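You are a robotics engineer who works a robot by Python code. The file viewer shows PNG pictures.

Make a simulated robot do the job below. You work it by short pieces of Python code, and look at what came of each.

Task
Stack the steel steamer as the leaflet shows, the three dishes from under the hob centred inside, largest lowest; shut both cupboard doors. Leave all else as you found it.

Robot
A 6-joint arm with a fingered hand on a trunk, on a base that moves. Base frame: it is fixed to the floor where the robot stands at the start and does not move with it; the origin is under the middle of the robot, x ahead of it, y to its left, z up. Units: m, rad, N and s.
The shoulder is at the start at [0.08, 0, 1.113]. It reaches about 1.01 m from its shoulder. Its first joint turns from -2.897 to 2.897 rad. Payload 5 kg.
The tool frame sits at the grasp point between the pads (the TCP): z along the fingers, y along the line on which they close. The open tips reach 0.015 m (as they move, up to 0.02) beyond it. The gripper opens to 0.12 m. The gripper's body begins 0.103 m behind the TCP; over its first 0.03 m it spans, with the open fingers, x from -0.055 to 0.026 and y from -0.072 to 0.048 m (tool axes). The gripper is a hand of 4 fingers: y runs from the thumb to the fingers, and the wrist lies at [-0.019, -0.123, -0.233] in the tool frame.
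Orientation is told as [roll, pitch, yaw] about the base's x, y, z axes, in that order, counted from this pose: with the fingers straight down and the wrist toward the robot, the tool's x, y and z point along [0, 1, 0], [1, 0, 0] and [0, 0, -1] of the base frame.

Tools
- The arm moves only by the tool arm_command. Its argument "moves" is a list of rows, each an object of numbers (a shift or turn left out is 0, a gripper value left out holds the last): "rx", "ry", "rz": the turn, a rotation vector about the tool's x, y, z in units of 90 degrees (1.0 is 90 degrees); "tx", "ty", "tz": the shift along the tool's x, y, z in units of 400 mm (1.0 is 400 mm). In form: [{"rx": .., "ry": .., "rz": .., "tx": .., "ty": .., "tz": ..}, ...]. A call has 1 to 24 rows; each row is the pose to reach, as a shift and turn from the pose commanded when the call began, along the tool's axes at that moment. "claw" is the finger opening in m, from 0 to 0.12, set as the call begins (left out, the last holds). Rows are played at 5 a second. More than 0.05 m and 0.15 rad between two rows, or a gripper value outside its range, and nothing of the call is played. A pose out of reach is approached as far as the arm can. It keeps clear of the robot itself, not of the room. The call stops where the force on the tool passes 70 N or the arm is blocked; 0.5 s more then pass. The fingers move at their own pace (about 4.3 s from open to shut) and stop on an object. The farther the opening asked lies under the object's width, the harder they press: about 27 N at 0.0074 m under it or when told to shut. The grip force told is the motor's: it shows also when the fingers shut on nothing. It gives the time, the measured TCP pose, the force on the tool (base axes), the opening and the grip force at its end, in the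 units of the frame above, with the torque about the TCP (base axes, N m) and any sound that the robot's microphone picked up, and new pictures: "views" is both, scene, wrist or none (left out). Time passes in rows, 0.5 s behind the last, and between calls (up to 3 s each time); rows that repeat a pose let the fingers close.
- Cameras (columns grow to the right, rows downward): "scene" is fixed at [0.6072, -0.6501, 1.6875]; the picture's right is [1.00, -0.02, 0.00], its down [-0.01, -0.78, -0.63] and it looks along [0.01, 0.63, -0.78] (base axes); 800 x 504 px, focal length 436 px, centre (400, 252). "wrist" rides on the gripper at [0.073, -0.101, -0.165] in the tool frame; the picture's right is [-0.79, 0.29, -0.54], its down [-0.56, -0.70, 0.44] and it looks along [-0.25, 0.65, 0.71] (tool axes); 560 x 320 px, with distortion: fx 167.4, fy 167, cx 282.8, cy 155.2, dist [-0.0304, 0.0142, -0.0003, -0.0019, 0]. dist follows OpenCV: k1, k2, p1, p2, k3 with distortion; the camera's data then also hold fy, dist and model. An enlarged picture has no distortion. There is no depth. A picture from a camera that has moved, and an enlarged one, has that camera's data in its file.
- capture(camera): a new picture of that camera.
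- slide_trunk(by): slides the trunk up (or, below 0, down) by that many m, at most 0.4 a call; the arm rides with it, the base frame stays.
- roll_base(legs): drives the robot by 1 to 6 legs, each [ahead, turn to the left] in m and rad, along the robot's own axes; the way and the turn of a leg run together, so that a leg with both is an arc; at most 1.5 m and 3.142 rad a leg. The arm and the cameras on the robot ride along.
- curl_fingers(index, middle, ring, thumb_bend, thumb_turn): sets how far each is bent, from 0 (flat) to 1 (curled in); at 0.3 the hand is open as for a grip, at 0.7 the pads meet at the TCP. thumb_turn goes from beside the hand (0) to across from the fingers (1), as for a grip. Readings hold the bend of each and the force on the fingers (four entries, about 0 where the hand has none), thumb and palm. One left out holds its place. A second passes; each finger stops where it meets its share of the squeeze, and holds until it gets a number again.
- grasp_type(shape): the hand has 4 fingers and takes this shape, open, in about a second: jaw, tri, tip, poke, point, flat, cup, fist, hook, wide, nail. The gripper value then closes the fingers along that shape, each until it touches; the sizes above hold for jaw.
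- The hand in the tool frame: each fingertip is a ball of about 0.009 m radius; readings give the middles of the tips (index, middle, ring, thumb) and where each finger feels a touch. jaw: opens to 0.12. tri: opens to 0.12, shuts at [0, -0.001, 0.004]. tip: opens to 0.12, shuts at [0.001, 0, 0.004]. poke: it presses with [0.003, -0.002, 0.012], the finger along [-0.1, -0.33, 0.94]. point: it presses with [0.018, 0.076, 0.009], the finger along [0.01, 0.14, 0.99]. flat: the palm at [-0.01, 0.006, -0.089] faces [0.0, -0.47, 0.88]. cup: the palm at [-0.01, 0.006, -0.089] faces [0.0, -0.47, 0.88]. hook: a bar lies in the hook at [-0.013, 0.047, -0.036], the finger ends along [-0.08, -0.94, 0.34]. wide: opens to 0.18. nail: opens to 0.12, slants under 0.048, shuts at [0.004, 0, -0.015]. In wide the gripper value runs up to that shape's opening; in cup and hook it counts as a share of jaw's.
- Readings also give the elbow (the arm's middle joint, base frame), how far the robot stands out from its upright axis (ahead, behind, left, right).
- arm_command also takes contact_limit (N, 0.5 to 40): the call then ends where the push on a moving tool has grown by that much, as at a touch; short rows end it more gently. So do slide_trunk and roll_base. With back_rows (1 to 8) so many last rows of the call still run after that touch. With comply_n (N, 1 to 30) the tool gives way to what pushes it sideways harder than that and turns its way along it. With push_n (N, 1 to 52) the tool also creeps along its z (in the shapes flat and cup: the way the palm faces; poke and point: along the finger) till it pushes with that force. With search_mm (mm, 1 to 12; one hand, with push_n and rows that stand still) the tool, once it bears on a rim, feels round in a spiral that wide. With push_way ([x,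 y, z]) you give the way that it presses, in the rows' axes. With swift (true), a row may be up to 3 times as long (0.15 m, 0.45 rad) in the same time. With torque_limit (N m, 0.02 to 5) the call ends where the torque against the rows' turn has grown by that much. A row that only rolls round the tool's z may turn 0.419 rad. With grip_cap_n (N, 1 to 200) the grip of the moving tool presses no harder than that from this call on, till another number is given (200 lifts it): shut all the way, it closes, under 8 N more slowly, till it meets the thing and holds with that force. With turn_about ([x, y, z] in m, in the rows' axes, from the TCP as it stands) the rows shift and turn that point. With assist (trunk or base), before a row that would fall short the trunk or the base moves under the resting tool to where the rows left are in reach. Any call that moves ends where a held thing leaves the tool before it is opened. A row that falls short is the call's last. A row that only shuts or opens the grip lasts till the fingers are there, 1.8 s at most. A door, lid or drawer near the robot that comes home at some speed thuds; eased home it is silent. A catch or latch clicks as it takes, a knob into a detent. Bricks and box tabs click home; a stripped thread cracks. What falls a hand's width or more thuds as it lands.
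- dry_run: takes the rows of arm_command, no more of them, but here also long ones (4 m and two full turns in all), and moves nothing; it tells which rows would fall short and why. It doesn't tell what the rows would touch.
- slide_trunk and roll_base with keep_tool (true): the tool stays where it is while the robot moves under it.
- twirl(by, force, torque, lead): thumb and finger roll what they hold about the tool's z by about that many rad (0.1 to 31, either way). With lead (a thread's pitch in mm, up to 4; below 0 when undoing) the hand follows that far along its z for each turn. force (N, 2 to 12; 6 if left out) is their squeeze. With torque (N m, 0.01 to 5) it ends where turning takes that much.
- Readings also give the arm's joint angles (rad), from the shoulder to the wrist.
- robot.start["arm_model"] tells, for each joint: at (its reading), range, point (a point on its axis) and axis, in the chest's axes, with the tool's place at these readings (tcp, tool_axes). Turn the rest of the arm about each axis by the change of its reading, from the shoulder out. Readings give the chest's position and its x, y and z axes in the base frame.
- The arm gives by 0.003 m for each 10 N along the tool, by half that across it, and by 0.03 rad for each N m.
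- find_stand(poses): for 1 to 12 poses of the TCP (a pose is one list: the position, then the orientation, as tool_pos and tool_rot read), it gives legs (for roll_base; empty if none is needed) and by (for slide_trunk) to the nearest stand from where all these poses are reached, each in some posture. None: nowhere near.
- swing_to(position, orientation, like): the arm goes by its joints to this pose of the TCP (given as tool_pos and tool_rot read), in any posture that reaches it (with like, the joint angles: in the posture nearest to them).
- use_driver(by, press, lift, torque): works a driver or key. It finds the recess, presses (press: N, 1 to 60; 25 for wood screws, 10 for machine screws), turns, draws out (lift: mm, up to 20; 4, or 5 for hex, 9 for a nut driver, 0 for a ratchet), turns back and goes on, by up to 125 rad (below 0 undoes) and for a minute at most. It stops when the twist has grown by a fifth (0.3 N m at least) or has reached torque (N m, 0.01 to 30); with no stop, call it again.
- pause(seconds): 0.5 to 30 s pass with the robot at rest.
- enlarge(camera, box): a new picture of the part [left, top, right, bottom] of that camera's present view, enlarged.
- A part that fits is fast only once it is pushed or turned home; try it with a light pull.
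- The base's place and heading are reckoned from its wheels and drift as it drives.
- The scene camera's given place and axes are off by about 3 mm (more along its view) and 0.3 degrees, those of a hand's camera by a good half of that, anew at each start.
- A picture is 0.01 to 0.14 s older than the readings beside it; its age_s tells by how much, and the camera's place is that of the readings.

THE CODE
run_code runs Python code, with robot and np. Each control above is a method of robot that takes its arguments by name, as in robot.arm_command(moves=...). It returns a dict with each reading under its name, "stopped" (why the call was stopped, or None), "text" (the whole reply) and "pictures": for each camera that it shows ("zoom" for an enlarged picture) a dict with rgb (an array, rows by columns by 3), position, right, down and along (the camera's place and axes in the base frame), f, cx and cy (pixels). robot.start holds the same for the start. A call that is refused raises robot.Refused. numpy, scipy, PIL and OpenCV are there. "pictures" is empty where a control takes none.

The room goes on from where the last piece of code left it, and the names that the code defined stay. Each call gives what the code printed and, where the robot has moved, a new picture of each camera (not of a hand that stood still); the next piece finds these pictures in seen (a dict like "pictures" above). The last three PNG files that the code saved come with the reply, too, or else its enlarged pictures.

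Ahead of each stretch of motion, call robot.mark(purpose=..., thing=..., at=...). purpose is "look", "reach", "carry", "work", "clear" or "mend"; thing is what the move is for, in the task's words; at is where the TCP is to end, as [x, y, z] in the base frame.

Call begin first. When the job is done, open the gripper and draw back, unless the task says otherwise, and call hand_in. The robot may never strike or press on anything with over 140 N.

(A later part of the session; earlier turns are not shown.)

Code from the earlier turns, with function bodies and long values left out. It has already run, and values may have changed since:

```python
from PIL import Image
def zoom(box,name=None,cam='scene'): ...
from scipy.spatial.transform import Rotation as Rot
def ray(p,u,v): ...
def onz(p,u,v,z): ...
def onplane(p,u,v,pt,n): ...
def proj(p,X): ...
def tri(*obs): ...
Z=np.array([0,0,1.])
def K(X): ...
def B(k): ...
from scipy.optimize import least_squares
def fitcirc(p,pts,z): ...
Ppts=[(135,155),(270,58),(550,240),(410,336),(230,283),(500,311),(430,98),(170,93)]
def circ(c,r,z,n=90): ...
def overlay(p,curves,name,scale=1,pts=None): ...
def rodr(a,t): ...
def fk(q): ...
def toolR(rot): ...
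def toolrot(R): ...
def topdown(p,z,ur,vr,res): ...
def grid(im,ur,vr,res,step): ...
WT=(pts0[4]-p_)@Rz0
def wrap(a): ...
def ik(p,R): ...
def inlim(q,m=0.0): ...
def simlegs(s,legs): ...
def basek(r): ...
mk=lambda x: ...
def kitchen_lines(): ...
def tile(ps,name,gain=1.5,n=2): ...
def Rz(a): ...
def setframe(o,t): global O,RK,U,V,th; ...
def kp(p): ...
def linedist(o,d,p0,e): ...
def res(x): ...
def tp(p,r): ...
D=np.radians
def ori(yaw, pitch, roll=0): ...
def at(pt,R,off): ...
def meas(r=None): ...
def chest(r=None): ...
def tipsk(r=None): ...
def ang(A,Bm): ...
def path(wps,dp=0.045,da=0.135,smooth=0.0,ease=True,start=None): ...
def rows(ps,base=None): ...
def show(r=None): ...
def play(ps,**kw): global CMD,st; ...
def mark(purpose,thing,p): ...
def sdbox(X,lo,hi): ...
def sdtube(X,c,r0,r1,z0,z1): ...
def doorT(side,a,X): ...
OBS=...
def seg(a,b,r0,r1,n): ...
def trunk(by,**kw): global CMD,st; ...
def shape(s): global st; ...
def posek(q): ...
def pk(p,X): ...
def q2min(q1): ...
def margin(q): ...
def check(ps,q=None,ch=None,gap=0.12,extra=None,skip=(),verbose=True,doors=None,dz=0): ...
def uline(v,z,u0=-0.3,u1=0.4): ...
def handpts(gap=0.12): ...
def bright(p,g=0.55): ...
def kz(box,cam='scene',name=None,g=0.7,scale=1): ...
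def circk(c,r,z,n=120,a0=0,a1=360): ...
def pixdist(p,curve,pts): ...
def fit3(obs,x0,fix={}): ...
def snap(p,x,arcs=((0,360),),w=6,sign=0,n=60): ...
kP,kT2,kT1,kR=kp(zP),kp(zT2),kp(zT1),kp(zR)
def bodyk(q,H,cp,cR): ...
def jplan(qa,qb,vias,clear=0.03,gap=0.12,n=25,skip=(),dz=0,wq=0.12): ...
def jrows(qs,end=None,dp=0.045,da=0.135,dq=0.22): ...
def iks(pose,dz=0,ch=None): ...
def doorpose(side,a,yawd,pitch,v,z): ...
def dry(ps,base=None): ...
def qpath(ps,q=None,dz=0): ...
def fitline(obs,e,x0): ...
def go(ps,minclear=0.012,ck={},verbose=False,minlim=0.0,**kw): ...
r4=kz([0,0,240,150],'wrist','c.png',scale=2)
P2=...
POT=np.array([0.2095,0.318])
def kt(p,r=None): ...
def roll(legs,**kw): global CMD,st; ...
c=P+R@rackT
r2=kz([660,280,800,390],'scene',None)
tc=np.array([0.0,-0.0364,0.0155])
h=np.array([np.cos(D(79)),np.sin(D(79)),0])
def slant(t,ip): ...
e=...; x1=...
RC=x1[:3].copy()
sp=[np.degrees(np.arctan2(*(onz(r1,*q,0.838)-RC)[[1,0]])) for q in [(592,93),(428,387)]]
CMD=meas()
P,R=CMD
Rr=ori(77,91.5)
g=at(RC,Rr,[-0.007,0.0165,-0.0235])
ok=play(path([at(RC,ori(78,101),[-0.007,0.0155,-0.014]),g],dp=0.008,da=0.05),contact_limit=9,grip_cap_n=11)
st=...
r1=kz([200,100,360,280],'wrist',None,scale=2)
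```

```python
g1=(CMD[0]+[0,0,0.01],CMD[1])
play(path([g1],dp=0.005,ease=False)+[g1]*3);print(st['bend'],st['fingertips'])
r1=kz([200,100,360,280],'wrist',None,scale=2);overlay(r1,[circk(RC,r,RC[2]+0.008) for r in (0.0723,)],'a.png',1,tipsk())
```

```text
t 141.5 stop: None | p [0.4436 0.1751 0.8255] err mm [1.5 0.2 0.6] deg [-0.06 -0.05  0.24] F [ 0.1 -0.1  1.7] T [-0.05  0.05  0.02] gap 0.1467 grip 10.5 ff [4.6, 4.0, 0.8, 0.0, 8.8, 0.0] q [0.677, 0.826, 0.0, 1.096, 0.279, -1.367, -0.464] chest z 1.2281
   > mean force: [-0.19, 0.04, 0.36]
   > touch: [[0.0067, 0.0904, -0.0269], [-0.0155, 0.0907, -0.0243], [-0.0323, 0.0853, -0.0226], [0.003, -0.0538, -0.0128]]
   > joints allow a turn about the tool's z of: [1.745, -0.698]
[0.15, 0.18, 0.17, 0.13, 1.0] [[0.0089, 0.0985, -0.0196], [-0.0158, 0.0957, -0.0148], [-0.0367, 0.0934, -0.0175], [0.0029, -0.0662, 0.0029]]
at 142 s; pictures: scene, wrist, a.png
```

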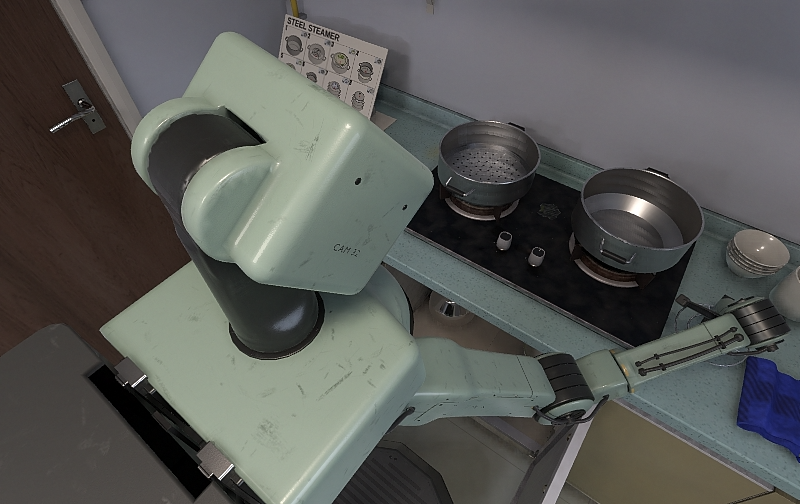

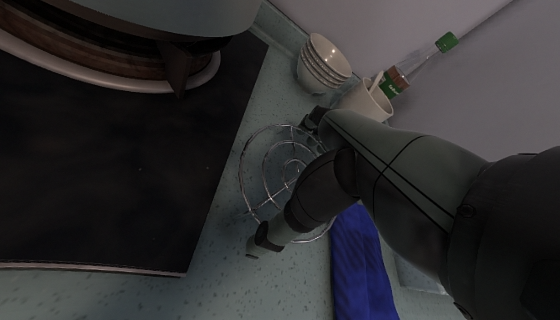

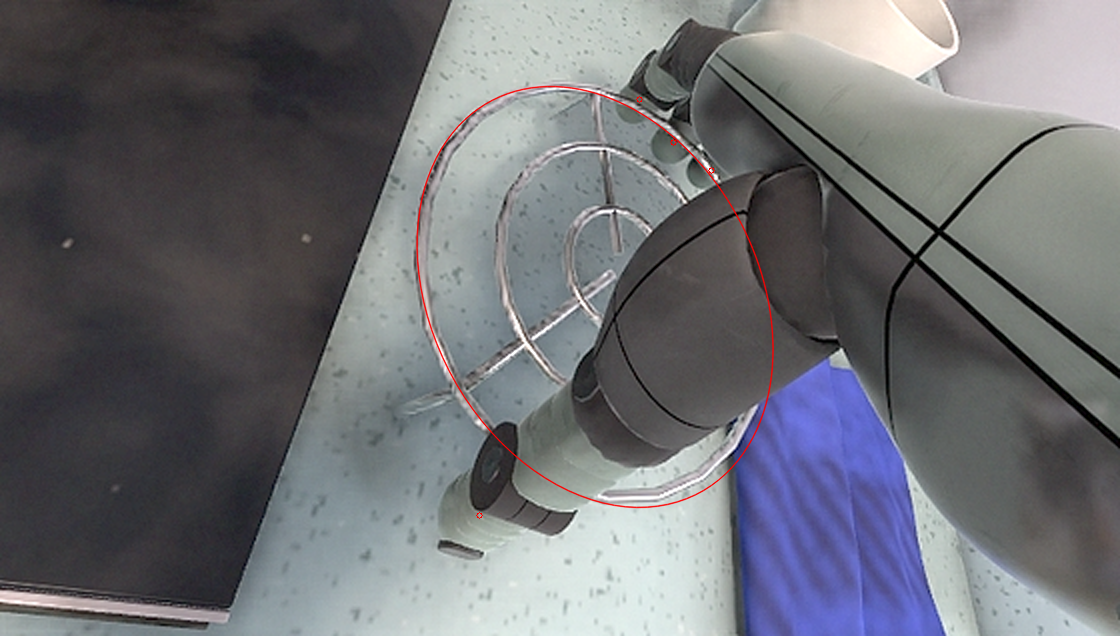

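```python
print(slant(kt(r1),(492,466)))
g1=(CMD[0]+[0,0,0.008],CMD[1])
play(path([g1],dp=0.004,ease=False)+[g1]*3,grip_cap_n=8);print(st['bend'],st['fingertips'])
r1=kz([200,100,360,280],'wrist',None,scale=2);overlay(r1,[circk(RC,r,RC[2]+0.016) for r in (0.0723,)],'a.png',1,tipsk())
```

```text
(array([ 0.0045, -0.0612, -0.0241]), np.float64(10.411162232541514))
t 143.0 stop: None | p [0.444  0.1754 0.8319] err mm [ 1.9  0.6 -1. ] deg [ 0.08 -0.2   0.07] F [-0.8 -0.3 -1. ] T [ 0.    0.   -0.01] gap 0.1451 grip 7.9 ff [2.7, 3.3, 0.9, 0.1, 6.4, 0.0] q [0.677, 0.833, 0.0, 1.108, 0.278, -1.382, -0.459] chest z 1.2281
   > mean force: [-0.1, 0.03, -0.5]
   > touch: [[0.0067, 0.0888, -0.026], [-0.0159, 0.09, -0.0225], [-0.0328, 0.0848, -0.0233], [0.0031, -0.0539, -0.0083]]
   > joints allow a turn about the tool's z of: [1.745, -0.698]
[0.15, 0.18, 0.17, 0.21, 0.97] [[0.0097, 0.097, -0.0179], [-0.0156, 0.0935, -0.0142], [-0.0356, 0.0921, -0.0153], [0.0016, -0.0664, 0.0026]]
at 143 s; pictures: scene, wrist, a.png
```

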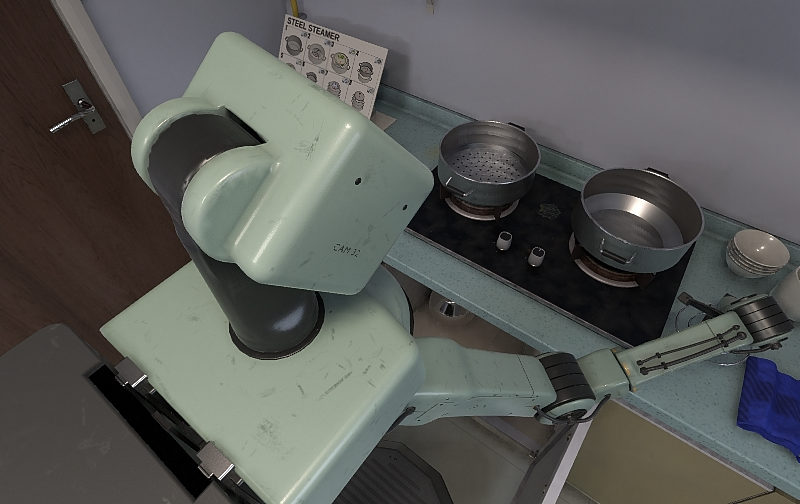

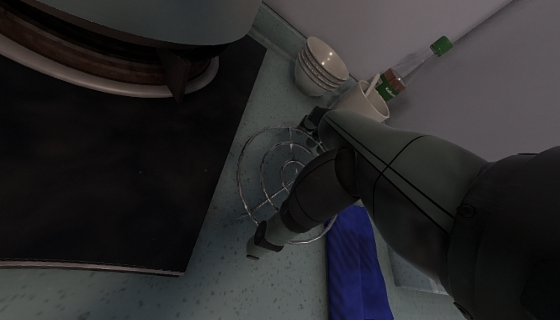

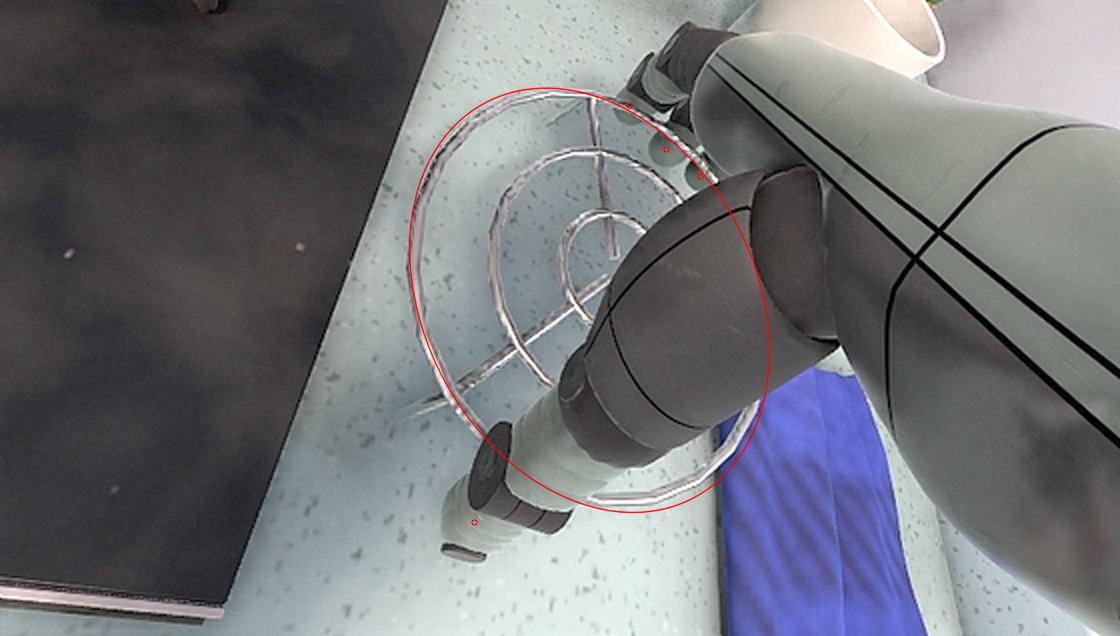

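```python
st=robot.pause(seconds=1.0);show();print(st['bend'],st['fingertips'])
r1b=kz([200,100,360,280],'wrist',None,scale=2)
Image.fromarray(np.dstack([r1['rgb'][...,0],r1b['rgb'][...,1],r1b['rgb'][...,2]])).save('a.png')
```

```text
t 144.0 stop: None | p [0.444  0.1754 0.8319] err mm [ 1.9  0.6 -1. ] deg [ 0.08 -0.2   0.07] F [ 0.1 -0.1  0.1] T [-0.02 -0.   -0.02] gap 0.1457 grip 7.8 ff [2.3, 3.3, 1.4, 0.0, 6.4, 0.0] q [0.677, 0.833, 0.0, 1.108, 0.278, -1.382, -0.459] chest z 1.2281
   > mean force: [-0.03, 0.0, -0.57]
   > touch: [[0.0061, 0.0884, -0.0257], [-0.0159, 0.0884, -0.0229], [-0.0321, 0.0846, -0.0234], [0.0038, -0.0548, -0.0089]]
[0.15, 0.18, 0.18, 0.2, 0.97] [[0.0083, 0.0966, -0.0178], [-0.0156, 0.0935, -0.0142], [-0.0356, 0.0921, -0.0153], [0.0016, -0.0664, 0.0026]]
at 144 s; pictures: scene, wrist, a.png
```

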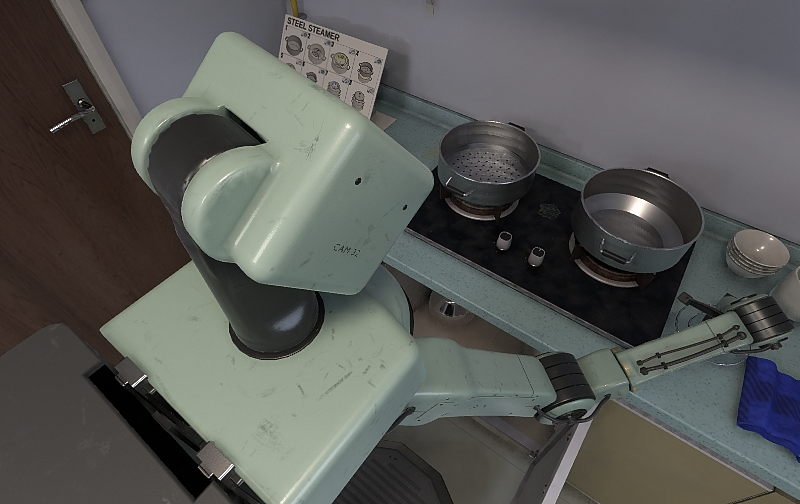

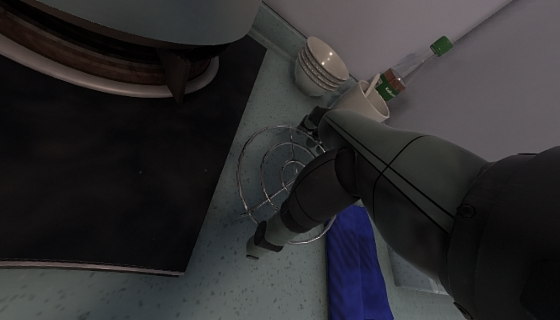

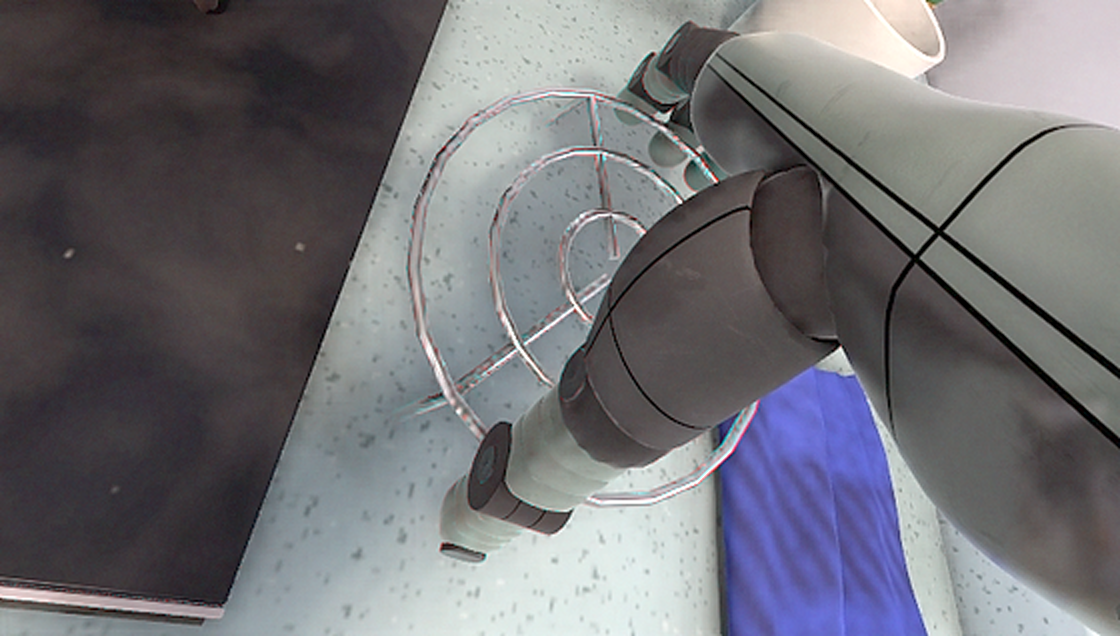

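```python
def circ3(c,n,r,m=240):
    n=np.array(n)/np.linalg.norm(n);a_=np.cross(n,[1,0,0]);a_/=np.linalg.norm(a_);b_=np.cross(n,a_);t=np.linspace(0,2*np.pi,m)[:,None]
    return np.array(c)+r*(np.cos(t)*a_+np.sin(t)*b_)
t1=kt(r1b)
po=[(413,265),(428,175),(480,115),(545,93),(592,96),(660,125),(712,175),(425,350),(452,395),(625,501),(690,485),(735,445)]
pm=[(494,255),(510,190),(555,156),(598,150),(650,172),(505,315),(521,345),(550,380)]
def f(x):
    n=[x[3],x[4],1];return np.r_[pixdist(t1,circ3(x[:3],n,0.0715),po),pixdist(t1,circ3(x[:3],n,0.0472),pm),(x[2]+0.0155)*1.0,(x[4]-0.105)*0.05,x[3]*0.02]
s=least_squares(f,[-0.006,0.017,-0.0155,0,0.105]);print(s.x,np.abs(s.fun).max())
rackT=s.x[:3];nT=np.array([s.x[3],s.x[4],1]);nT/=np.linalg.norm(nT)
def level(R,nT):
    n=R@nT;ax=np.cross(n,-Z);return Rot.from_rotvec(ax/np.linalg.norm(ax)*np.arcsin(np.linalg.norm(ax))).as_matrix()@R
Rp=level(ori(52,96),nT);R1=level(ori(77,96),nT)
ring=np.c_[(np.vstack([circk((0,0),0.074,0,16),circk((0,0),0.08,-0.036,16)]))@Rp+rackT,np.full(32,0.002)]
CMD=meas();c0=CMD[0]+CMD[1]@rackT;print(c0)
mark('carry','steamer rack',at([*POT,0.916],Rp,rackT)[0])
ps=path([at(c0+[0,0,0.05],R1,rackT),at([0.445,0.2,1.02],R1,rackT),at([0.36,0.25,1.06],level(ori(64,96),nT),rackT),at([*POT,1.055],Rp,rackT),at([*POT,0.945],Rp,rackT)],dp=0.03,smooth=0.9)
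ps=[((ps[0][0]*0.35+CMD[0]*0.65),CMD[1])]+ps
ok=go(ps,ck=dict(gap=0.16,extra=ring,skip=('top',)),minclear=0.01);print(st['fingertips'])
P,R=meas();c=P+R@rackT;print(c)
r1=kz([60,0,500,320],'wrist',None,scale=2);overlay(r1,[circk(c,0.0723,c[2]),circk(POT,0.089,0.879),circk(POT,0.1315,0.984,60,20,250)],'a.png',1,tipsk())
r2=kz([560,150,760,290],'scene',None);overlay(r2,[circk(c,0.0723,c[2]),circk(POT,0.1315,0.984)],'b.png',1,tipsk())
```

```text
[-0.008   0.0192 -0.0169 -0.0304  0.1071] 0.0014827829425300982
[0.4561 0.1928 0.8484]
rows 21 clear 0.008 lim 0.22 step 0.08 every row is in reach
0 [0.444 0.175 0.837] [ 0.68  0.83  1.12  0.28 -1.39 -0.45] lim 0.62 step 0.01 pot 0.063 rail 0.070
1 [0.444 0.175 0.848] [ 0.67  0.86  1.1   0.27 -1.43 -0.44] lim 0.58 step 0.03 pot 0.063 rail 0.078
2 [0.443 0.175 0.876] [ 0.67  0.92  1.09  0.26 -1.5  -0.42] lim 0.51 step 0.08 pot 0.062 rail 0.103
3 [0.441 0.176 0.905] [ 0.67  0.96  1.09  0.26 -1.56 -0.4 ] lim 0.44 step 0.06 pot 0.060 bowls 0.128
4 [0.439 0.177 0.934] [ 0.66  1.    1.1   0.26 -1.62 -0.39] lim 0.39 step 0.05 pot 0.057 bowls 0.128
5 [0.436 0.179 0.962] [ 0.66  1.04  1.11  0.26 -1.66 -0.37] lim 0.35 step 0.05 pot 0.054 jug 0.131
6 [0.429 0.183 0.99 ] [ 0.65  1.07  1.12  0.25 -1.7  -0.34] lim 0.30 step 0.04 pot 0.047 jug 0.132
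7 [0.413 0.193 1.011] [ 0.61  1.09  1.15  0.21 -1.73 -0.27] lim 0.27 step 0.07 pot 0.030 jug 0.137
8 [0.391 0.206 1.024] [ 0.57  1.1   1.17  0.17 -1.75 -0.19] lim 0.25 step 0.08 pot 0.016 jug 0.144
9 [0.368 0.22  1.034] [ 0.52  1.11  1.19  0.11 -1.77 -0.1 ] lim 0.24 step 0.08 pot 0.025 jug 0.154
10 [0.344 0.233 1.041] [ 0.47  1.11  1.2   0.06 -1.78 -0.03] lim 0.23 step 0.08 pot 0.032 bowls 0.167
11 [0.318 0.246 1.044] [ 0.42  1.11  1.21  0.01 -1.78  0.05] lim 0.22 step 0.07 pot 0.035 bowls 0.172
12 [0.292 0.259 1.044] [ 0.37  1.11  1.21 -0.04 -1.79  0.11] lim 0.22 step 0.06 pot 0.036 bowls 0.178
13 [0.266 0.271 1.043] [ 0.32  1.12  1.2  -0.08 -1.78  0.17] lim 0.22 step 0.06 pot 0.034 bowls 0.185
14 [0.24  0.283 1.042] [ 0.27  1.12  1.19 -0.12 -1.78  0.24] lim 0.23 step 0.06 pot 0.033 bowls 0.193
15 [0.215 0.295 1.039] [ 0.23  1.13  1.16 -0.17 -1.77  0.3 ] lim 0.24 step 0.07 pot 0.036 wall 0.192
16 [0.195 0.304 1.022] [ 0.19  1.11  1.14 -0.2  -1.74  0.36] lim 0.27 step 0.06 pot 0.043 knobs 0.178
17 [0.19  0.307 0.994] [ 0.18  1.07  1.14 -0.2  -1.7   0.38] lim 0.30 step 0.04 pot 0.023 knobs 0.154
18 [0.19  0.307 0.965] [ 0.18  1.03  1.14 -0.2  -1.66  0.39] lim 0.35 step 0.04 pot 0.008 knobs 0.133
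19 [0.19  0.307 0.942] [ 0.18  1.    1.13 -0.2  -1.62  0.39] lim 0.38 step 0.04 pot 0.008 knobs 0.119
20 [0.19  0.307 0.93 ] [ 0.18  0.98  1.13 -0.2  -1.6   0.4 ] lim 0.40 step 0.02 pot 0.008 knobs 0.109
Traceback (most recent call last):
  File "code86", line 19, in <module>
    ok=go(ps,ck=dict(gap=0.16,extra=ring,skip=('top',)),minclear=0.01);print(st['fingertips'])
  File "code53", line 7, in go
    if bad: raise RuntimeError('path not clear; nothing moved')
            ^^^^^^^^^^^^^^^^^^^^^^^^^^^^^^^^^^^^^^^^^^^^^^^^^^^
RuntimeError: path not clear; nothing moved
at 144 s; pictures: scene, wrist
```

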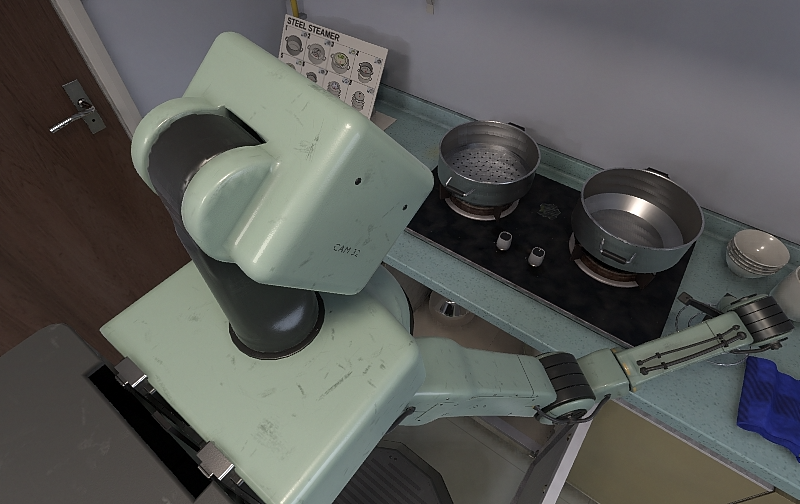

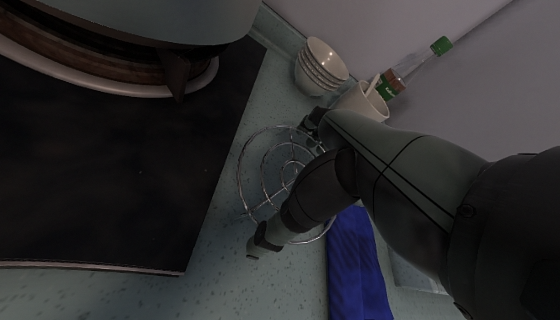

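```python
ps=path([at(c0+[0,0,0.05],R1,rackT),at([0.445,0.2,1.04],R1,rackT),at([0.36,0.25,1.065],level(ori(64,96),nT),rackT),at([*POT,1.055],Rp,rackT),at([*POT,0.945],Rp,rackT)],dp=0.03,smooth=0.9)
ps=[((ps[0][0]*0.35+CMD[0]*0.65),CMD[1])]+ps
ok=go(ps,ck=dict(gap=0.16,extra=ring,skip=('top',)),minclear=0.005);print(st['fingertips'])
P,R=meas();c=P+R@rackT;print(c)
r1=kz([60,0,500,320],'wrist',None,scale=2);overlay(r1,[circk(c,0.0723,c[2]),circk(POT,0.089,0.879),circk(POT,0.1315,0.984,60,20,250)],'a.png',1,tipsk())
r2=kz([560,150,760,290],'scene',None);overlay(r2,[circk(c,0.0723,c[2]),circk(POT,0.1315,0.984)],'b.png',1,tipsk())
```

```text
rows 21 clear 0.008 lim 0.22 step 0.09 every row is in reach
t 148.7 stop: None | p [0.1914 0.3072 0.9311] err mm [1.4 0.4 0.6] deg [ 0.14  0.3  -0.19] F [-0.3 -0.2 -0.4] T [-0.02  0.02 -0.02] gap 0.1457 grip 8.5 ff [1.6, 3.5, 1.2, 0.0, 5.8, 0.0] q [0.187, 0.981, 0.0, 1.131, -0.195, -1.604, 0.401] chest z 1.2282
   > touch: [[0.007, 0.0884, -0.0261], [-0.0159, 0.0891, -0.0232], [-0.0332, 0.0843, -0.023], [0.0014, -0.0541, -0.0074]]
   > joints allow a turn about the tool's z of: [0.873, -1.222]
[[0.0095, 0.0982, -0.0178], [-0.0156, 0.0935, -0.0142], [-0.0359, 0.092, -0.0152], [0.0024, -0.0662, 0.0042]]
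[0.2111 0.3183 0.9456]
at 149 s; pictures: scene, wrist, a.png, b.png
```

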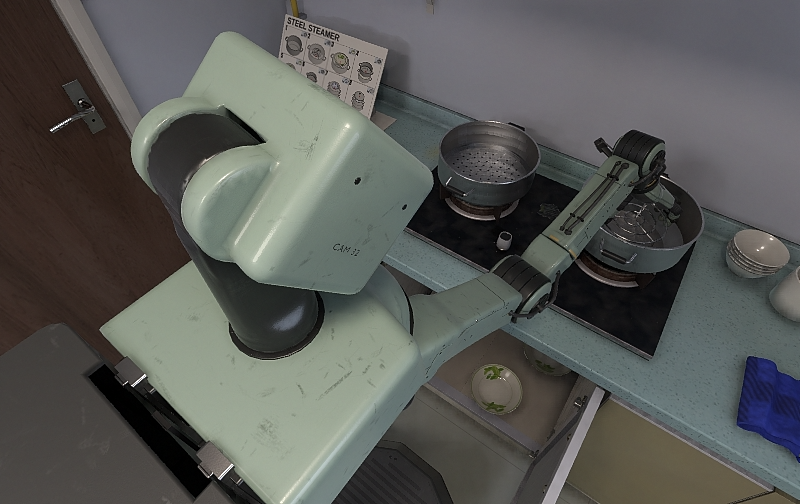

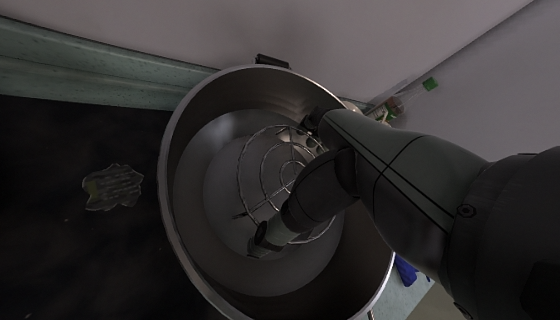

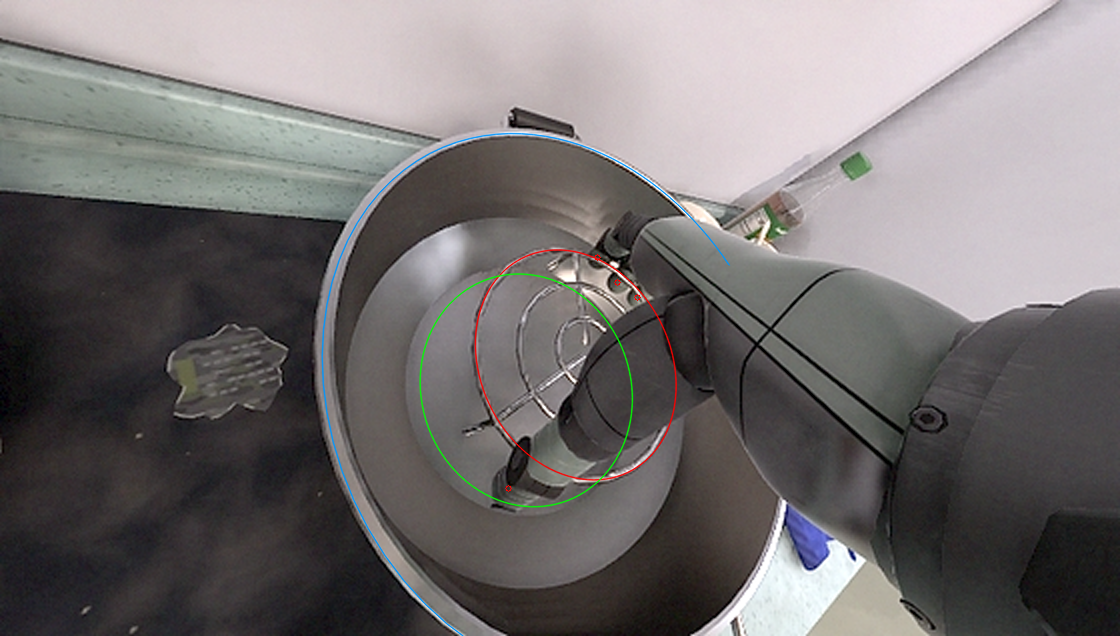

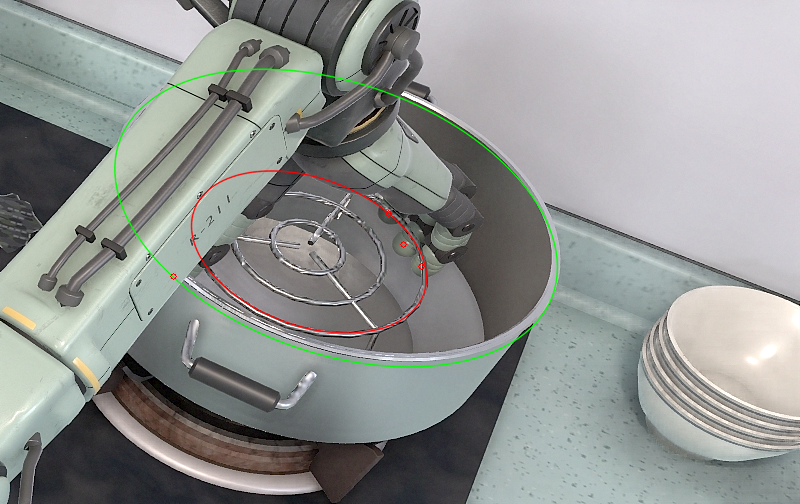

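```python
pin=r1;psc=r2
outer=[(315,340),(330,250),(380,180),(450,137),(505,128),(600,146),(665,186),(322,420),(360,520),(420,605)]
inner=[(334,350),(345,265),(390,192),(450,151),(520,137),(600,152),(660,187),(342,430),(385,525),(440,590),(780,520),(740,585),(705,620)]
sh=[(346,395),(365,315),(420,245),(500,217),(580,229),(355,460),(400,535),(460,577),(520,588),(600,565),(660,505),(683,440)]
fl=[(406,385),(420,322),(470,277),(415,435),(450,487),(540,515),(600,488)]
xo,e=fit3([(pin,outer)],[*POT,0.984,0.132],{2:0.984});print('outer',xo,e)
xi,e=fit3([(pin,inner)],[*POT,0.984,0.128],{2:0.984});print('inner',xi,e)
print('sh',fit3([(pin,sh)],[*POT,0.9,0.128],{3:xi[3]}))
print('sh',fit3([(pin,sh)],[*POT,0.9,0.128],{0:xi[0],1:xi[1]}))
print('fl',fit3([(pin,fl)],[*POT,0.88,0.095],{0:xi[0],1:xi[1]}))
print('fl stereo',fit3([(pin,fl),(r4,[(415,273),(500,268),(620,292),(720,335),(808,402)])],[*POT,0.88,0.095]))
print('sh stereo',fit3([(pin,sh),(r4,[(243,170),(340,160),(470,174),(620,215),(760,280),(860,355),(900,408)])],[*POT,0.9,0.128]))
print('outer stereo',fit3([(pin,outer),(r4,P2)],[*POT,0.984,0.132]))
print('outer stereo scene',fit3([(pin,outer),(kP,Ppts)],[*POT,0.984,0.132]))
print('rack in scene',fit3([(psc,[(270,243),(305,219),(345,252),(315,274)])],[*c,0.022],{2:c[2]}),c)
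```

```text
outer [0.212  0.3199 0.984  0.1356] 0.0006969311262757747
inner [0.2087 0.3201 0.984  0.1275] 0.0015630710869086247
sh (array([0.2089, 0.3199, 0.9023, 0.1275]), np.float64(0.002448841570466623))
sh (array([0.2087, 0.3201, 0.9026, 0.1274]), np.float64(0.002423821091376494))
fl (array([0.2087, 0.3201, 0.8758, 0.0965]), np.float64(0.0008997518085559116))
fl stereo (array([0.2093, 0.3191, 0.8741, 0.0966]), np.float64(0.0008510717929320817))
sh stereo (array([0.2104, 0.3203, 0.9002, 0.1289]), np.float64(0.0020010373583058084))
outer stereo (array([0.2095, 0.3205, 0.984 , 0.1334]), np.float64(0.0013768023509170564))
outer stereo scene (array([0.2083, 0.3185, 0.9886, 0.1312]), np.float64(0.0013307093748099084))
rack in scene (array([0.2106, 0.3204, 0.9456, 0.024 ]), np.float64(0.0007192489502200998)) [0.2111 0.3183 0.9456]
at 149 s; pictures: none, as the robot has not moved
```

```python
POT=np.array([0.2093,0.3198]);CMD=meas()
play(path([at([*POT,0.922],Rp,rackT)],dp=0.012,ease=False)+path([at([*POT,0.909],Rp,rackT)],dp=0.003,ease=False,start=at([*POT,0.922],Rp,rackT)),contact_limit=2.5)
P,R=meas();print(P+R@rackT)
st=robot.pause(seconds=0.5);show()
```

```text
t 151.2 stop: stopped in row 7: the force on the tool changed by as much as was asked; the commanded pose now lies on the row's line, as far along as the tool got | p [0.1887 0.3084 0.9004] err mm [-1.1 -0.2  5.9] deg [-0.25  0.09 -0.15] F [-0.8  1.   1.5] T [-0.03  0.03  0.02] gap 0.1457 grip 8.6 ff [1.8, 3.1, 1.1, 0.1, 6.1, 0.0] q [0.18, 0.953, 0.0, 1.094, -0.202, -1.548, 0.415] chest z 1.2281
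   > touch: [[0.007, 0.0896, -0.0262], [-0.0158, 0.0894, -0.0238], [-0.0328, 0.085, -0.023], [0.0019, -0.0544, -0.0086]]
   > joints allow a turn about the tool's z of: [0.698, -1.222]
   > stopped in row 7: the force on the tool changed by as much as was asked; the commanded pose now lies on the row's line, as far along as the tool got
[0.2083 0.3196 0.9149]
t 151.7 stop: None | p [0.1887 0.3084 0.9003] err mm [ 0.   0.  -0.1] deg [0. 0. 0.] F [ 0.4 -0.4  1.2] T [-0.05 -0.   -0.02] gap 0.1457 grip 8.1 ff [1.8, 3.1, 1.0, 0.0, 6.2, 0.1] q [0.18, 0.953, 0.0, 1.094, -0.202, -1.548, 0.415] chest z 1.2281
   > mean force: [-0.55, -0.11, 1.33]
   > touch: [[0.0063, 0.089, -0.0262], [-0.0157, 0.0886, -0.0243], [-0.0326, 0.0855, -0.0228], [0.0016, -0.0544, -0.0094]]
at 152 s; pictures: scene, wrist
```

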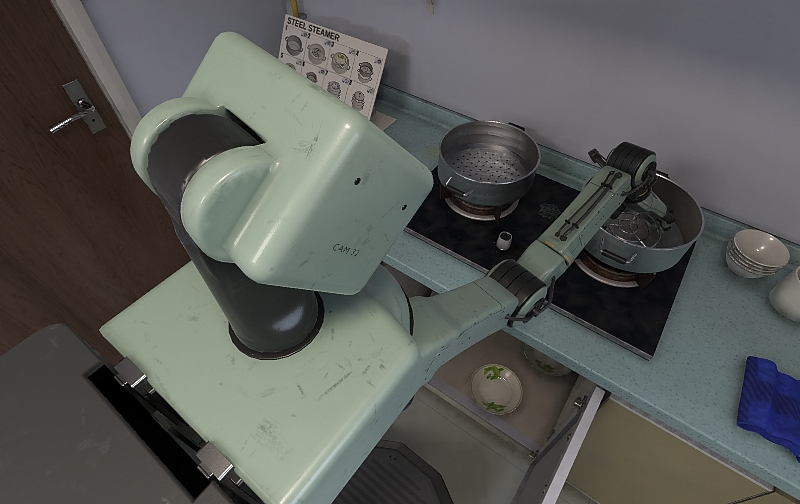

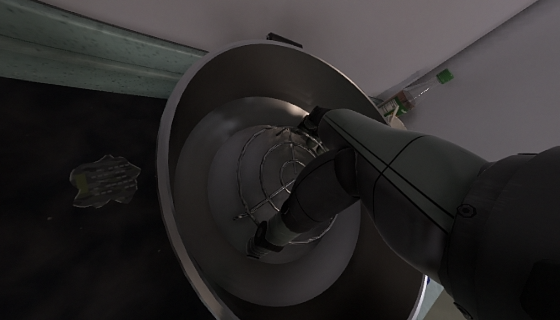

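```python
CMD=meas();P,R=CMD;h=np.array([np.cos(D(52)),np.sin(D(52)),0])
top=(np.array([0.19,0.25,1.045]),ori(56,95))
mark('clear','steamer rack',top[0])
ps=[CMD]*3+[(P+h*d,R) for d in (0.003,0.006,0.009)]+[(P+h*0.01+Z*0.008,R),(P+h*0.01+Z*0.03,R)]
ps+=path([(P+h*0.008+Z*0.135,R),top],start=ps[-1],dp=0.04,smooth=0.5)
go(ps,minclear=0.005,ck=dict(gap=0.16),claw=0.165)
r2=kz([560,150,760,290],'scene',None);overlay(r2,[circk(POT+[0,0.002],0.0723,0.914),circk(POT+[0,0.002],0.1315,0.984)],'b.png',1)
```

```text
rows 14 clear 0.007 lim 0.09 step 0.14 every row is in reach
t 155.8 stop: None | p [0.1888 0.2503 1.0444] err mm [-1.2  0.3 -0.6] deg [ 0.39 -0.26  0.15] F [-0.3 -0.4  0.4] T [-0.02 -0.01 -0.03] gap 0.1662 grip 0.1 ff [0.1, 0.1, 0.1, 0.0, 0.0, 0.0] q [0.197, 1.016, 0.0, 1.443, -0.204, -1.913, 0.239] chest z 1.2282
   > joints allow a turn about the tool's z of: [0.698, -1.745]
at 156 s; pictures: scene, wrist, b.png
```

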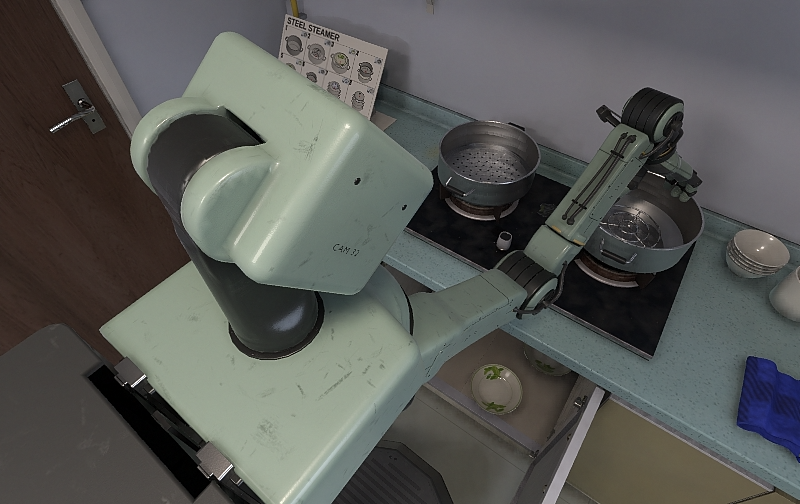

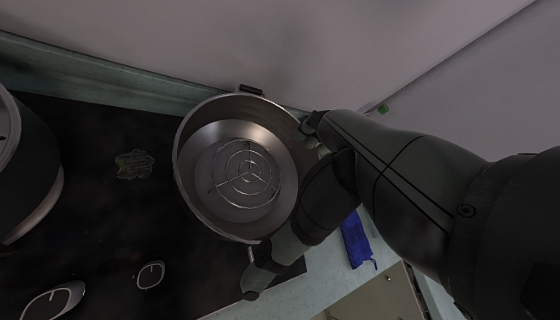

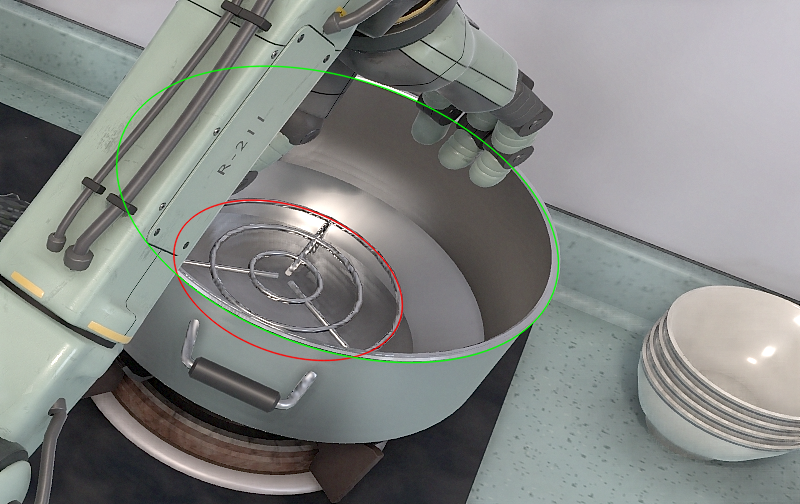

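```python
CMD=meas()
PF=np.array([0.202,0.391]);PN=np.array([0.101,0.134]);FZ=0.104
OBS['pot']=lambda X:np.minimum(sdtube(X,POT,0.128,0.134,0.81,0.984),sdbox(X,[POT[0]-0.04,POT[1]-0.177,0.952],[POT[0]+0.04,POT[1]-0.13,0.97]))
OBS['plateN']=lambda X:sdtube(X,PN,-1,0.095,0.1,0.137)
OBS['plateF']=lambda X:sdtube(X,PF,-1,0.104,0.1,0.137)
OBS['kettle']=lambda X:sdtube(X,(-0.2165,0.356),-1,0.105,0.1,0.33)
OBS['hobbox']=lambda X:sdbox(X,[-0.33,0.05,0.68],[0.33,0.6,0.76])
def hv(a): return np.array([np.cos(D(a)),np.sin(D(a)),0])
edge=(np.array([0.19,-0.105,0.88]),ori(58,100))
ps1=path([(np.array([0.19,0.06,1.03]),ori(57,88)),(np.array([0.19,-0.07,0.95]),ori(58,93)),edge],smooth=1.0);o=check(ps1,gap=0.06)
q=o[-1][0]
print('trunk down');
for dz in (-0.05,-0.1,-0.15,-0.2,-0.3,-0.4,-0.5): check([(edge[0]+Z*dz,edge[1])],q=q,dz=dz,gap=0.04)
preF=(np.array([*PF,FZ+0.075])-hv(78)*0.15,ori(78,57))
ps2=path([(np.array([0.175,0.10,0.27]),ori(72,72)),preF],smooth=1.5,start=(edge[0]-Z*0.5,edge[1]));o=check(ps2,q=q,dz=-0.5,gap=0.03)
gF=(np.array([*PF,FZ+0.022])-hv(78)*0.085,ori(78,54));o=check([gF],q=o[-1][0],dz=-0.5,gap=0.02,skip=('plateF',))
print(st['trunk travel left (down, up)'])
```

```text
0 [0.189 0.227 1.043] [ 0.2   0.97  1.56 -0.21 -1.96  0.22] lim 0.04 step 0.11 pot 0.049 top 0.173
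1 [0.189 0.185 1.039] [ 0.22  0.88  1.75 -0.21 -2.04  0.18] lim -0.03 step 0.19 pot 0.043 top 0.154
2 [0.189 0.142 1.036] [ 0.24  0.81  1.92 -0.21 -2.11  0.14] lim -0.11 step 0.17 pot 0.039 top 0.142
3 [0.19  0.1   1.031] [ 0.26  0.74  2.08 -0.21 -2.18  0.11] lim -0.17 step 0.16 pot 0.048 top 0.138
4 [0.19  0.059 1.021] [ 0.29  0.67  2.22 -0.19 -2.23  0.08] lim -0.23 step 0.14 pot 0.058 top 0.141
5 [0.19  0.02  1.003] [ 0.33  0.59  2.33 -0.17 -2.28  0.06] lim -0.27 step 0.11 pot 0.082 top 0.150
6 [ 0.19  -0.017  0.981] [ 0.37  0.51  2.42 -0.13 -2.31  0.05] lim -0.30 step 0.09 pot 0.111 top 0.157
7 [ 0.19  -0.05   0.956] [ 0.42  0.42  2.48 -0.09 -2.31  0.04] lim -0.31 step 0.09 top 0.130 pot 0.139
8 [ 0.19  -0.079  0.924] [ 0.46  0.33  2.51 -0.04 -2.29  0.03] lim -0.28 step 0.10 top 0.100 pot 0.164
9 [ 0.19  -0.097  0.895] [ 0.49  0.25  2.5  -0.02 -2.26  0.02] lim -0.25 step 0.08 top 0.078 rail 0.156
10 [ 0.19  -0.105  0.88 ] [ 0.51  0.21  2.49 -0.01 -2.24  0.01] lim -0.23 step 0.04 top 0.070 rail 0.151
trunk down
0 [ 0.19  -0.105  0.83 ] [ 0.51  0.21  2.49 -0.01 -2.24  0.01] lim -0.23 step 0.00 top 0.050 doorR 0.122
0 [ 0.19  -0.105  0.78 ] [ 0.51  0.21  2.49 -0.01 -2.24  0.01] lim -0.23 step 0.00 top 0.035 doorR 0.087
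0 [ 0.19  -0.105  0.73 ] [ 0.51  0.21  2.49 -0.01 -2.24  0.01] lim -0.23 step 0.00 top 0.027 doorR 0.066
0 [ 0.19  -0.105  0.68 ] [ 0.51  0.21  2.49 -0.01 -2.24  0.01] lim -0.23 step 0.00 top 0.028 doorR 0.057
0 [ 0.19  -0.105  0.58 ] [ 0.51  0.21  2.49 -0.01 -2.24  0.01] lim -0.23 step 0.00 doorR 0.053 top 0.083
0 [ 0.19  -0.105  0.48 ] [ 0.51  0.21  2.49 -0.01 -2.24  0.01] lim -0.23 step 0.00 doorR 0.053 cabR 0.097
0 [ 0.19  -0.105  0.38 ] [ 0.51  0.21  2.49 -0.01 -2.24  0.01] lim -0.23 step 0.00 doorR 0.053 self 0.089
0 [ 0.189 -0.085  0.369] [ 0.48  0.18  2.46 -0.01 -2.13  0.02] lim -0.12 step 0.11 doorR 0.057 self 0.085
1 [ 0.186 -0.049  0.35 ] [ 0.44  0.13  2.4  -0.   -1.93  0.02] lim 0.08 step 0.20 doorR 0.064 cabR 0.078
2 [ 0.183 -0.012  0.33 ] [ 0.4   0.1   2.33 -0.   -1.73  0.02] lim 0.24 step 0.20 doorR 0.071 self 0.077
3 [0.181 0.024 0.31 ] [ 0.36  0.07  2.24  0.   -1.53  0.02] lim 0.33 step 0.20 self 0.075 doorR 0.079
4 [0.178 0.06  0.29 ] [ 0.34  0.06  2.14  0.01 -1.34  0.  ] lim 0.34 step 0.20 self 0.074 cabR 0.090
5 [0.176 0.096 0.27 ] [ 0.31  0.06  2.02  0.02 -1.14 -0.01] lim 0.34 step 0.19 self 0.074 cabR 0.094
6 [0.175 0.132 0.249] [ 0.29  0.08  1.89  0.04 -0.96 -0.03] lim 0.36 step 0.19 self 0.076 plateN 0.091
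7 [0.173 0.167 0.227] [ 0.28  0.12  1.74  0.06 -0.78 -0.06] lim 0.40 step 0.18 plateN 0.068 self 0.078
8 [0.172 0.202 0.205] [ 0.27  0.17  1.57  0.1  -0.6  -0.1 ] lim 0.45 step 0.18 plateN 0.044 self 0.073
9 [0.171 0.23  0.188] [ 0.26  0.22  1.42  0.15 -0.44 -0.16] lim 0.50 step 0.15 plateN 0.026 floor 0.058
10 [0.171 0.244 0.179] [ 0.25  0.25  1.33  0.2  -0.37 -0.21] lim 0.53 step 0.08 plateN 0.022 plateF 0.047
0 [0.184 0.308 0.126] [ 0.24  0.49  0.76 -1.17  0.07  1.15] lim 0.72 step 1.37 floor -0.003 plateN 0.031
[-0.507, 0.333]
at 156 s; pictures: none, as the robot has not moved
```

```python
edge=(np.array([0.19,-0.11,0.79]),ori(57,95))
ps1=path([(np.array([0.19,0.13,1.045]),ori(57,76)),(np.array([0.19,0.03,1.01]),ori(57,72)),(np.array([0.195,-0.075,0.885]),ori(57,80)),edge],smooth=0.8);o=check(ps1,gap=0.09)
q=o[-1][0]
print('trunk down');
for dz in (-0.05,-0.1,-0.15,-0.2,-0.3,-0.4,-0.5): check([(edge[0]+Z*dz,edge[1])],q=q,dz=dz,gap=0.04)
def planar_yaw(pt,off,pitch,dz=0):
    cp,cR=chest();sh=cp+cR@[0.08,0,0];y=80.
    for i in range(8):
        p,R=at(pt,ori(y,pitch),off);w=p+R@WT-sh;y=np.degrees(np.arctan2(w[1],w[0]))
    return y
yF=planar_yaw([*PF,0.12],[-0.004,0.07,0.05],55);print(yF)
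preF=at(np.array([*PF,FZ+0.075])-hv(yF)*0.155,ori(yF,57),[-0.004,0,0])
ps2=path([(np.array([0.17,0.10,0.25]),ori(70,72)),preF],smooth=1.5,start=(edge[0]-Z*0.5,edge[1]));o=check(ps2,q=q,dz=-0.5,gap=0.03)
print(dry(ps1))
```

```text
0 [0.189 0.228 1.045] [ 0.2   0.94  1.6  -0.22 -1.94  0.21] lim 0.07 step 0.16 pot 0.050 top 0.167
1 [0.189 0.186 1.044] [ 0.2   0.82  1.85 -0.25 -1.96  0.17] lim 0.05 step 0.25 pot 0.058 top 0.143
2 [0.19  0.145 1.042] [ 0.21  0.71  2.07 -0.27 -1.96  0.13] lim 0.05 step 0.21 pot 0.055 top 0.135
3 [0.19  0.104 1.034] [ 0.22  0.61  2.24 -0.27 -1.96  0.1 ] lim 0.05 step 0.17 pot 0.059 top 0.142
4 [0.19  0.066 1.021] [ 0.25  0.51  2.37 -0.26 -1.96  0.08] lim 0.05 step 0.13 pot 0.059 top 0.159
5 [0.191 0.03  1.   ] [ 0.28  0.41  2.47 -0.23 -1.95  0.07] lim 0.06 step 0.10 pot 0.068 top 0.162
6 [ 0.192 -0.001  0.972] [ 0.31  0.3   2.53 -0.19 -1.93  0.07] lim 0.03 step 0.10 pot 0.086 top 0.138
7 [ 0.193 -0.028  0.941] [ 0.36  0.2   2.57 -0.15 -1.89  0.07] lim -0.00 step 0.10 pot 0.112 top 0.119
8 [ 0.194 -0.053  0.909] [ 0.4   0.1   2.58 -0.11 -1.84  0.07] lim -0.02 step 0.10 top 0.095 pot 0.140
9 [ 0.194 -0.075  0.874] [ 0.45  0.01  2.57 -0.07 -1.8   0.05] lim -0.00 step 0.08 top 0.059 rail 0.129
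10 [ 0.192 -0.092  0.836] [ 0.48 -0.04  2.52 -0.04 -1.8   0.04] lim 0.05 step 0.05 top 0.027 rail 0.108
11 [ 0.191 -0.104  0.805] [ 0.5  -0.06  2.46 -0.03 -1.8   0.03] lim 0.10 step 0.06 top 0.028 doorR 0.096
12 [ 0.19 -0.11  0.79] [ 0.51 -0.07  2.43 -0.02 -1.8   0.02] lim 0.13 step 0.03 top 0.033 doorR 0.083
trunk down
0 [ 0.19 -0.11  0.74] [ 0.51 -0.07  2.43 -0.02 -1.8   0.02] lim 0.13 step 0.00 top 0.039 doorR 0.070
0 [ 0.19 -0.11  0.69] [ 0.51 -0.07  2.43 -0.02 -1.8   0.02] lim 0.13 step 0.00 top 0.038 doorR 0.059
0 [ 0.19 -0.11  0.64] [ 0.51 -0.07  2.43 -0.02 -1.8   0.02] lim 0.13 step 0.00 top 0.053 doorR 0.057
0 [ 0.19 -0.11  0.59] [ 0.51 -0.07  2.43 -0.02 -1.8   0.02] lim 0.13 step 0.00 doorR 0.057 top 0.086
0 [ 0.19 -0.11  0.49] [ 0.51 -0.07  2.43 -0.02 -1.8   0.02] lim 0.13 step 0.00 doorR 0.057 cabR 0.104
0 [ 0.19 -0.11  0.39] [ 0.51 -0.07  2.43 -0.02 -1.8   0.02] lim 0.13 step 0.00 doorR 0.057 cabR 0.104
0 [ 0.19 -0.11  0.29] [ 0.51 -0.07  2.43 -0.02 -1.8   0.02] lim 0.13 step 0.00 doorR 0.057 self 0.069
75.95852628553409
0 [ 0.188 -0.087  0.286] [ 0.47 -0.07  2.39 -0.02 -1.72  0.04] lim 0.17 step 0.08 doorR 0.061 self 0.069
1 [ 0.184 -0.046  0.278] [ 0.42 -0.06  2.32 -0.03 -1.58  0.05] lim 0.22 step 0.14 doorR 0.069 self 0.070
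2 [ 0.18  -0.004  0.269] [ 0.37 -0.04  2.23 -0.03 -1.43  0.06] lim 0.24 step 0.15 self 0.070 doorR 0.077
3 [0.176 0.037 0.26 ] [ 0.33 -0.02  2.14 -0.04 -1.28  0.06] lim 0.26 step 0.15 self 0.071 doorR 0.088
4 [0.173 0.078 0.249] [ 0.3   0.01  2.03 -0.04 -1.12  0.05] lim 0.29 step 0.16 self 0.072 plateN 0.093
5 [0.169 0.118 0.236] [ 0.27  0.05  1.9  -0.04 -0.96  0.05] lim 0.33 step 0.17 self 0.073 plateN 0.078
6 [0.166 0.157 0.219] [ 0.25  0.09  1.76 -0.03 -0.78  0.04] lim 0.37 step 0.17 plateN 0.060 self 0.076
7 [0.164 0.196 0.201] [ 0.23  0.14  1.59 -0.02 -0.6   0.03] lim 0.42 step 0.18 plateN 0.040 self 0.071
8 [0.162 0.226 0.187] [ 0.22  0.2   1.44 -0.01 -0.45  0.01] lim 0.48 step 0.15 plateN 0.024 floor 0.056
9 [0.161 0.242 0.179] [ 0.22  0.23  1.36  0.01 -0.37 -0.01] lim 0.51 step 0.08 plateN 0.018 floor 0.048
would fall short: row 8, 9, 10 (row 8: joint 3 at its end (1 is at the shoulder); short by 0.006 m and 0.0 rad; another posture of the arm reaches the last pose; with assist the robot looks for a place from which the rows are in reach)
at 156 s; pictures: scene, wrist
```

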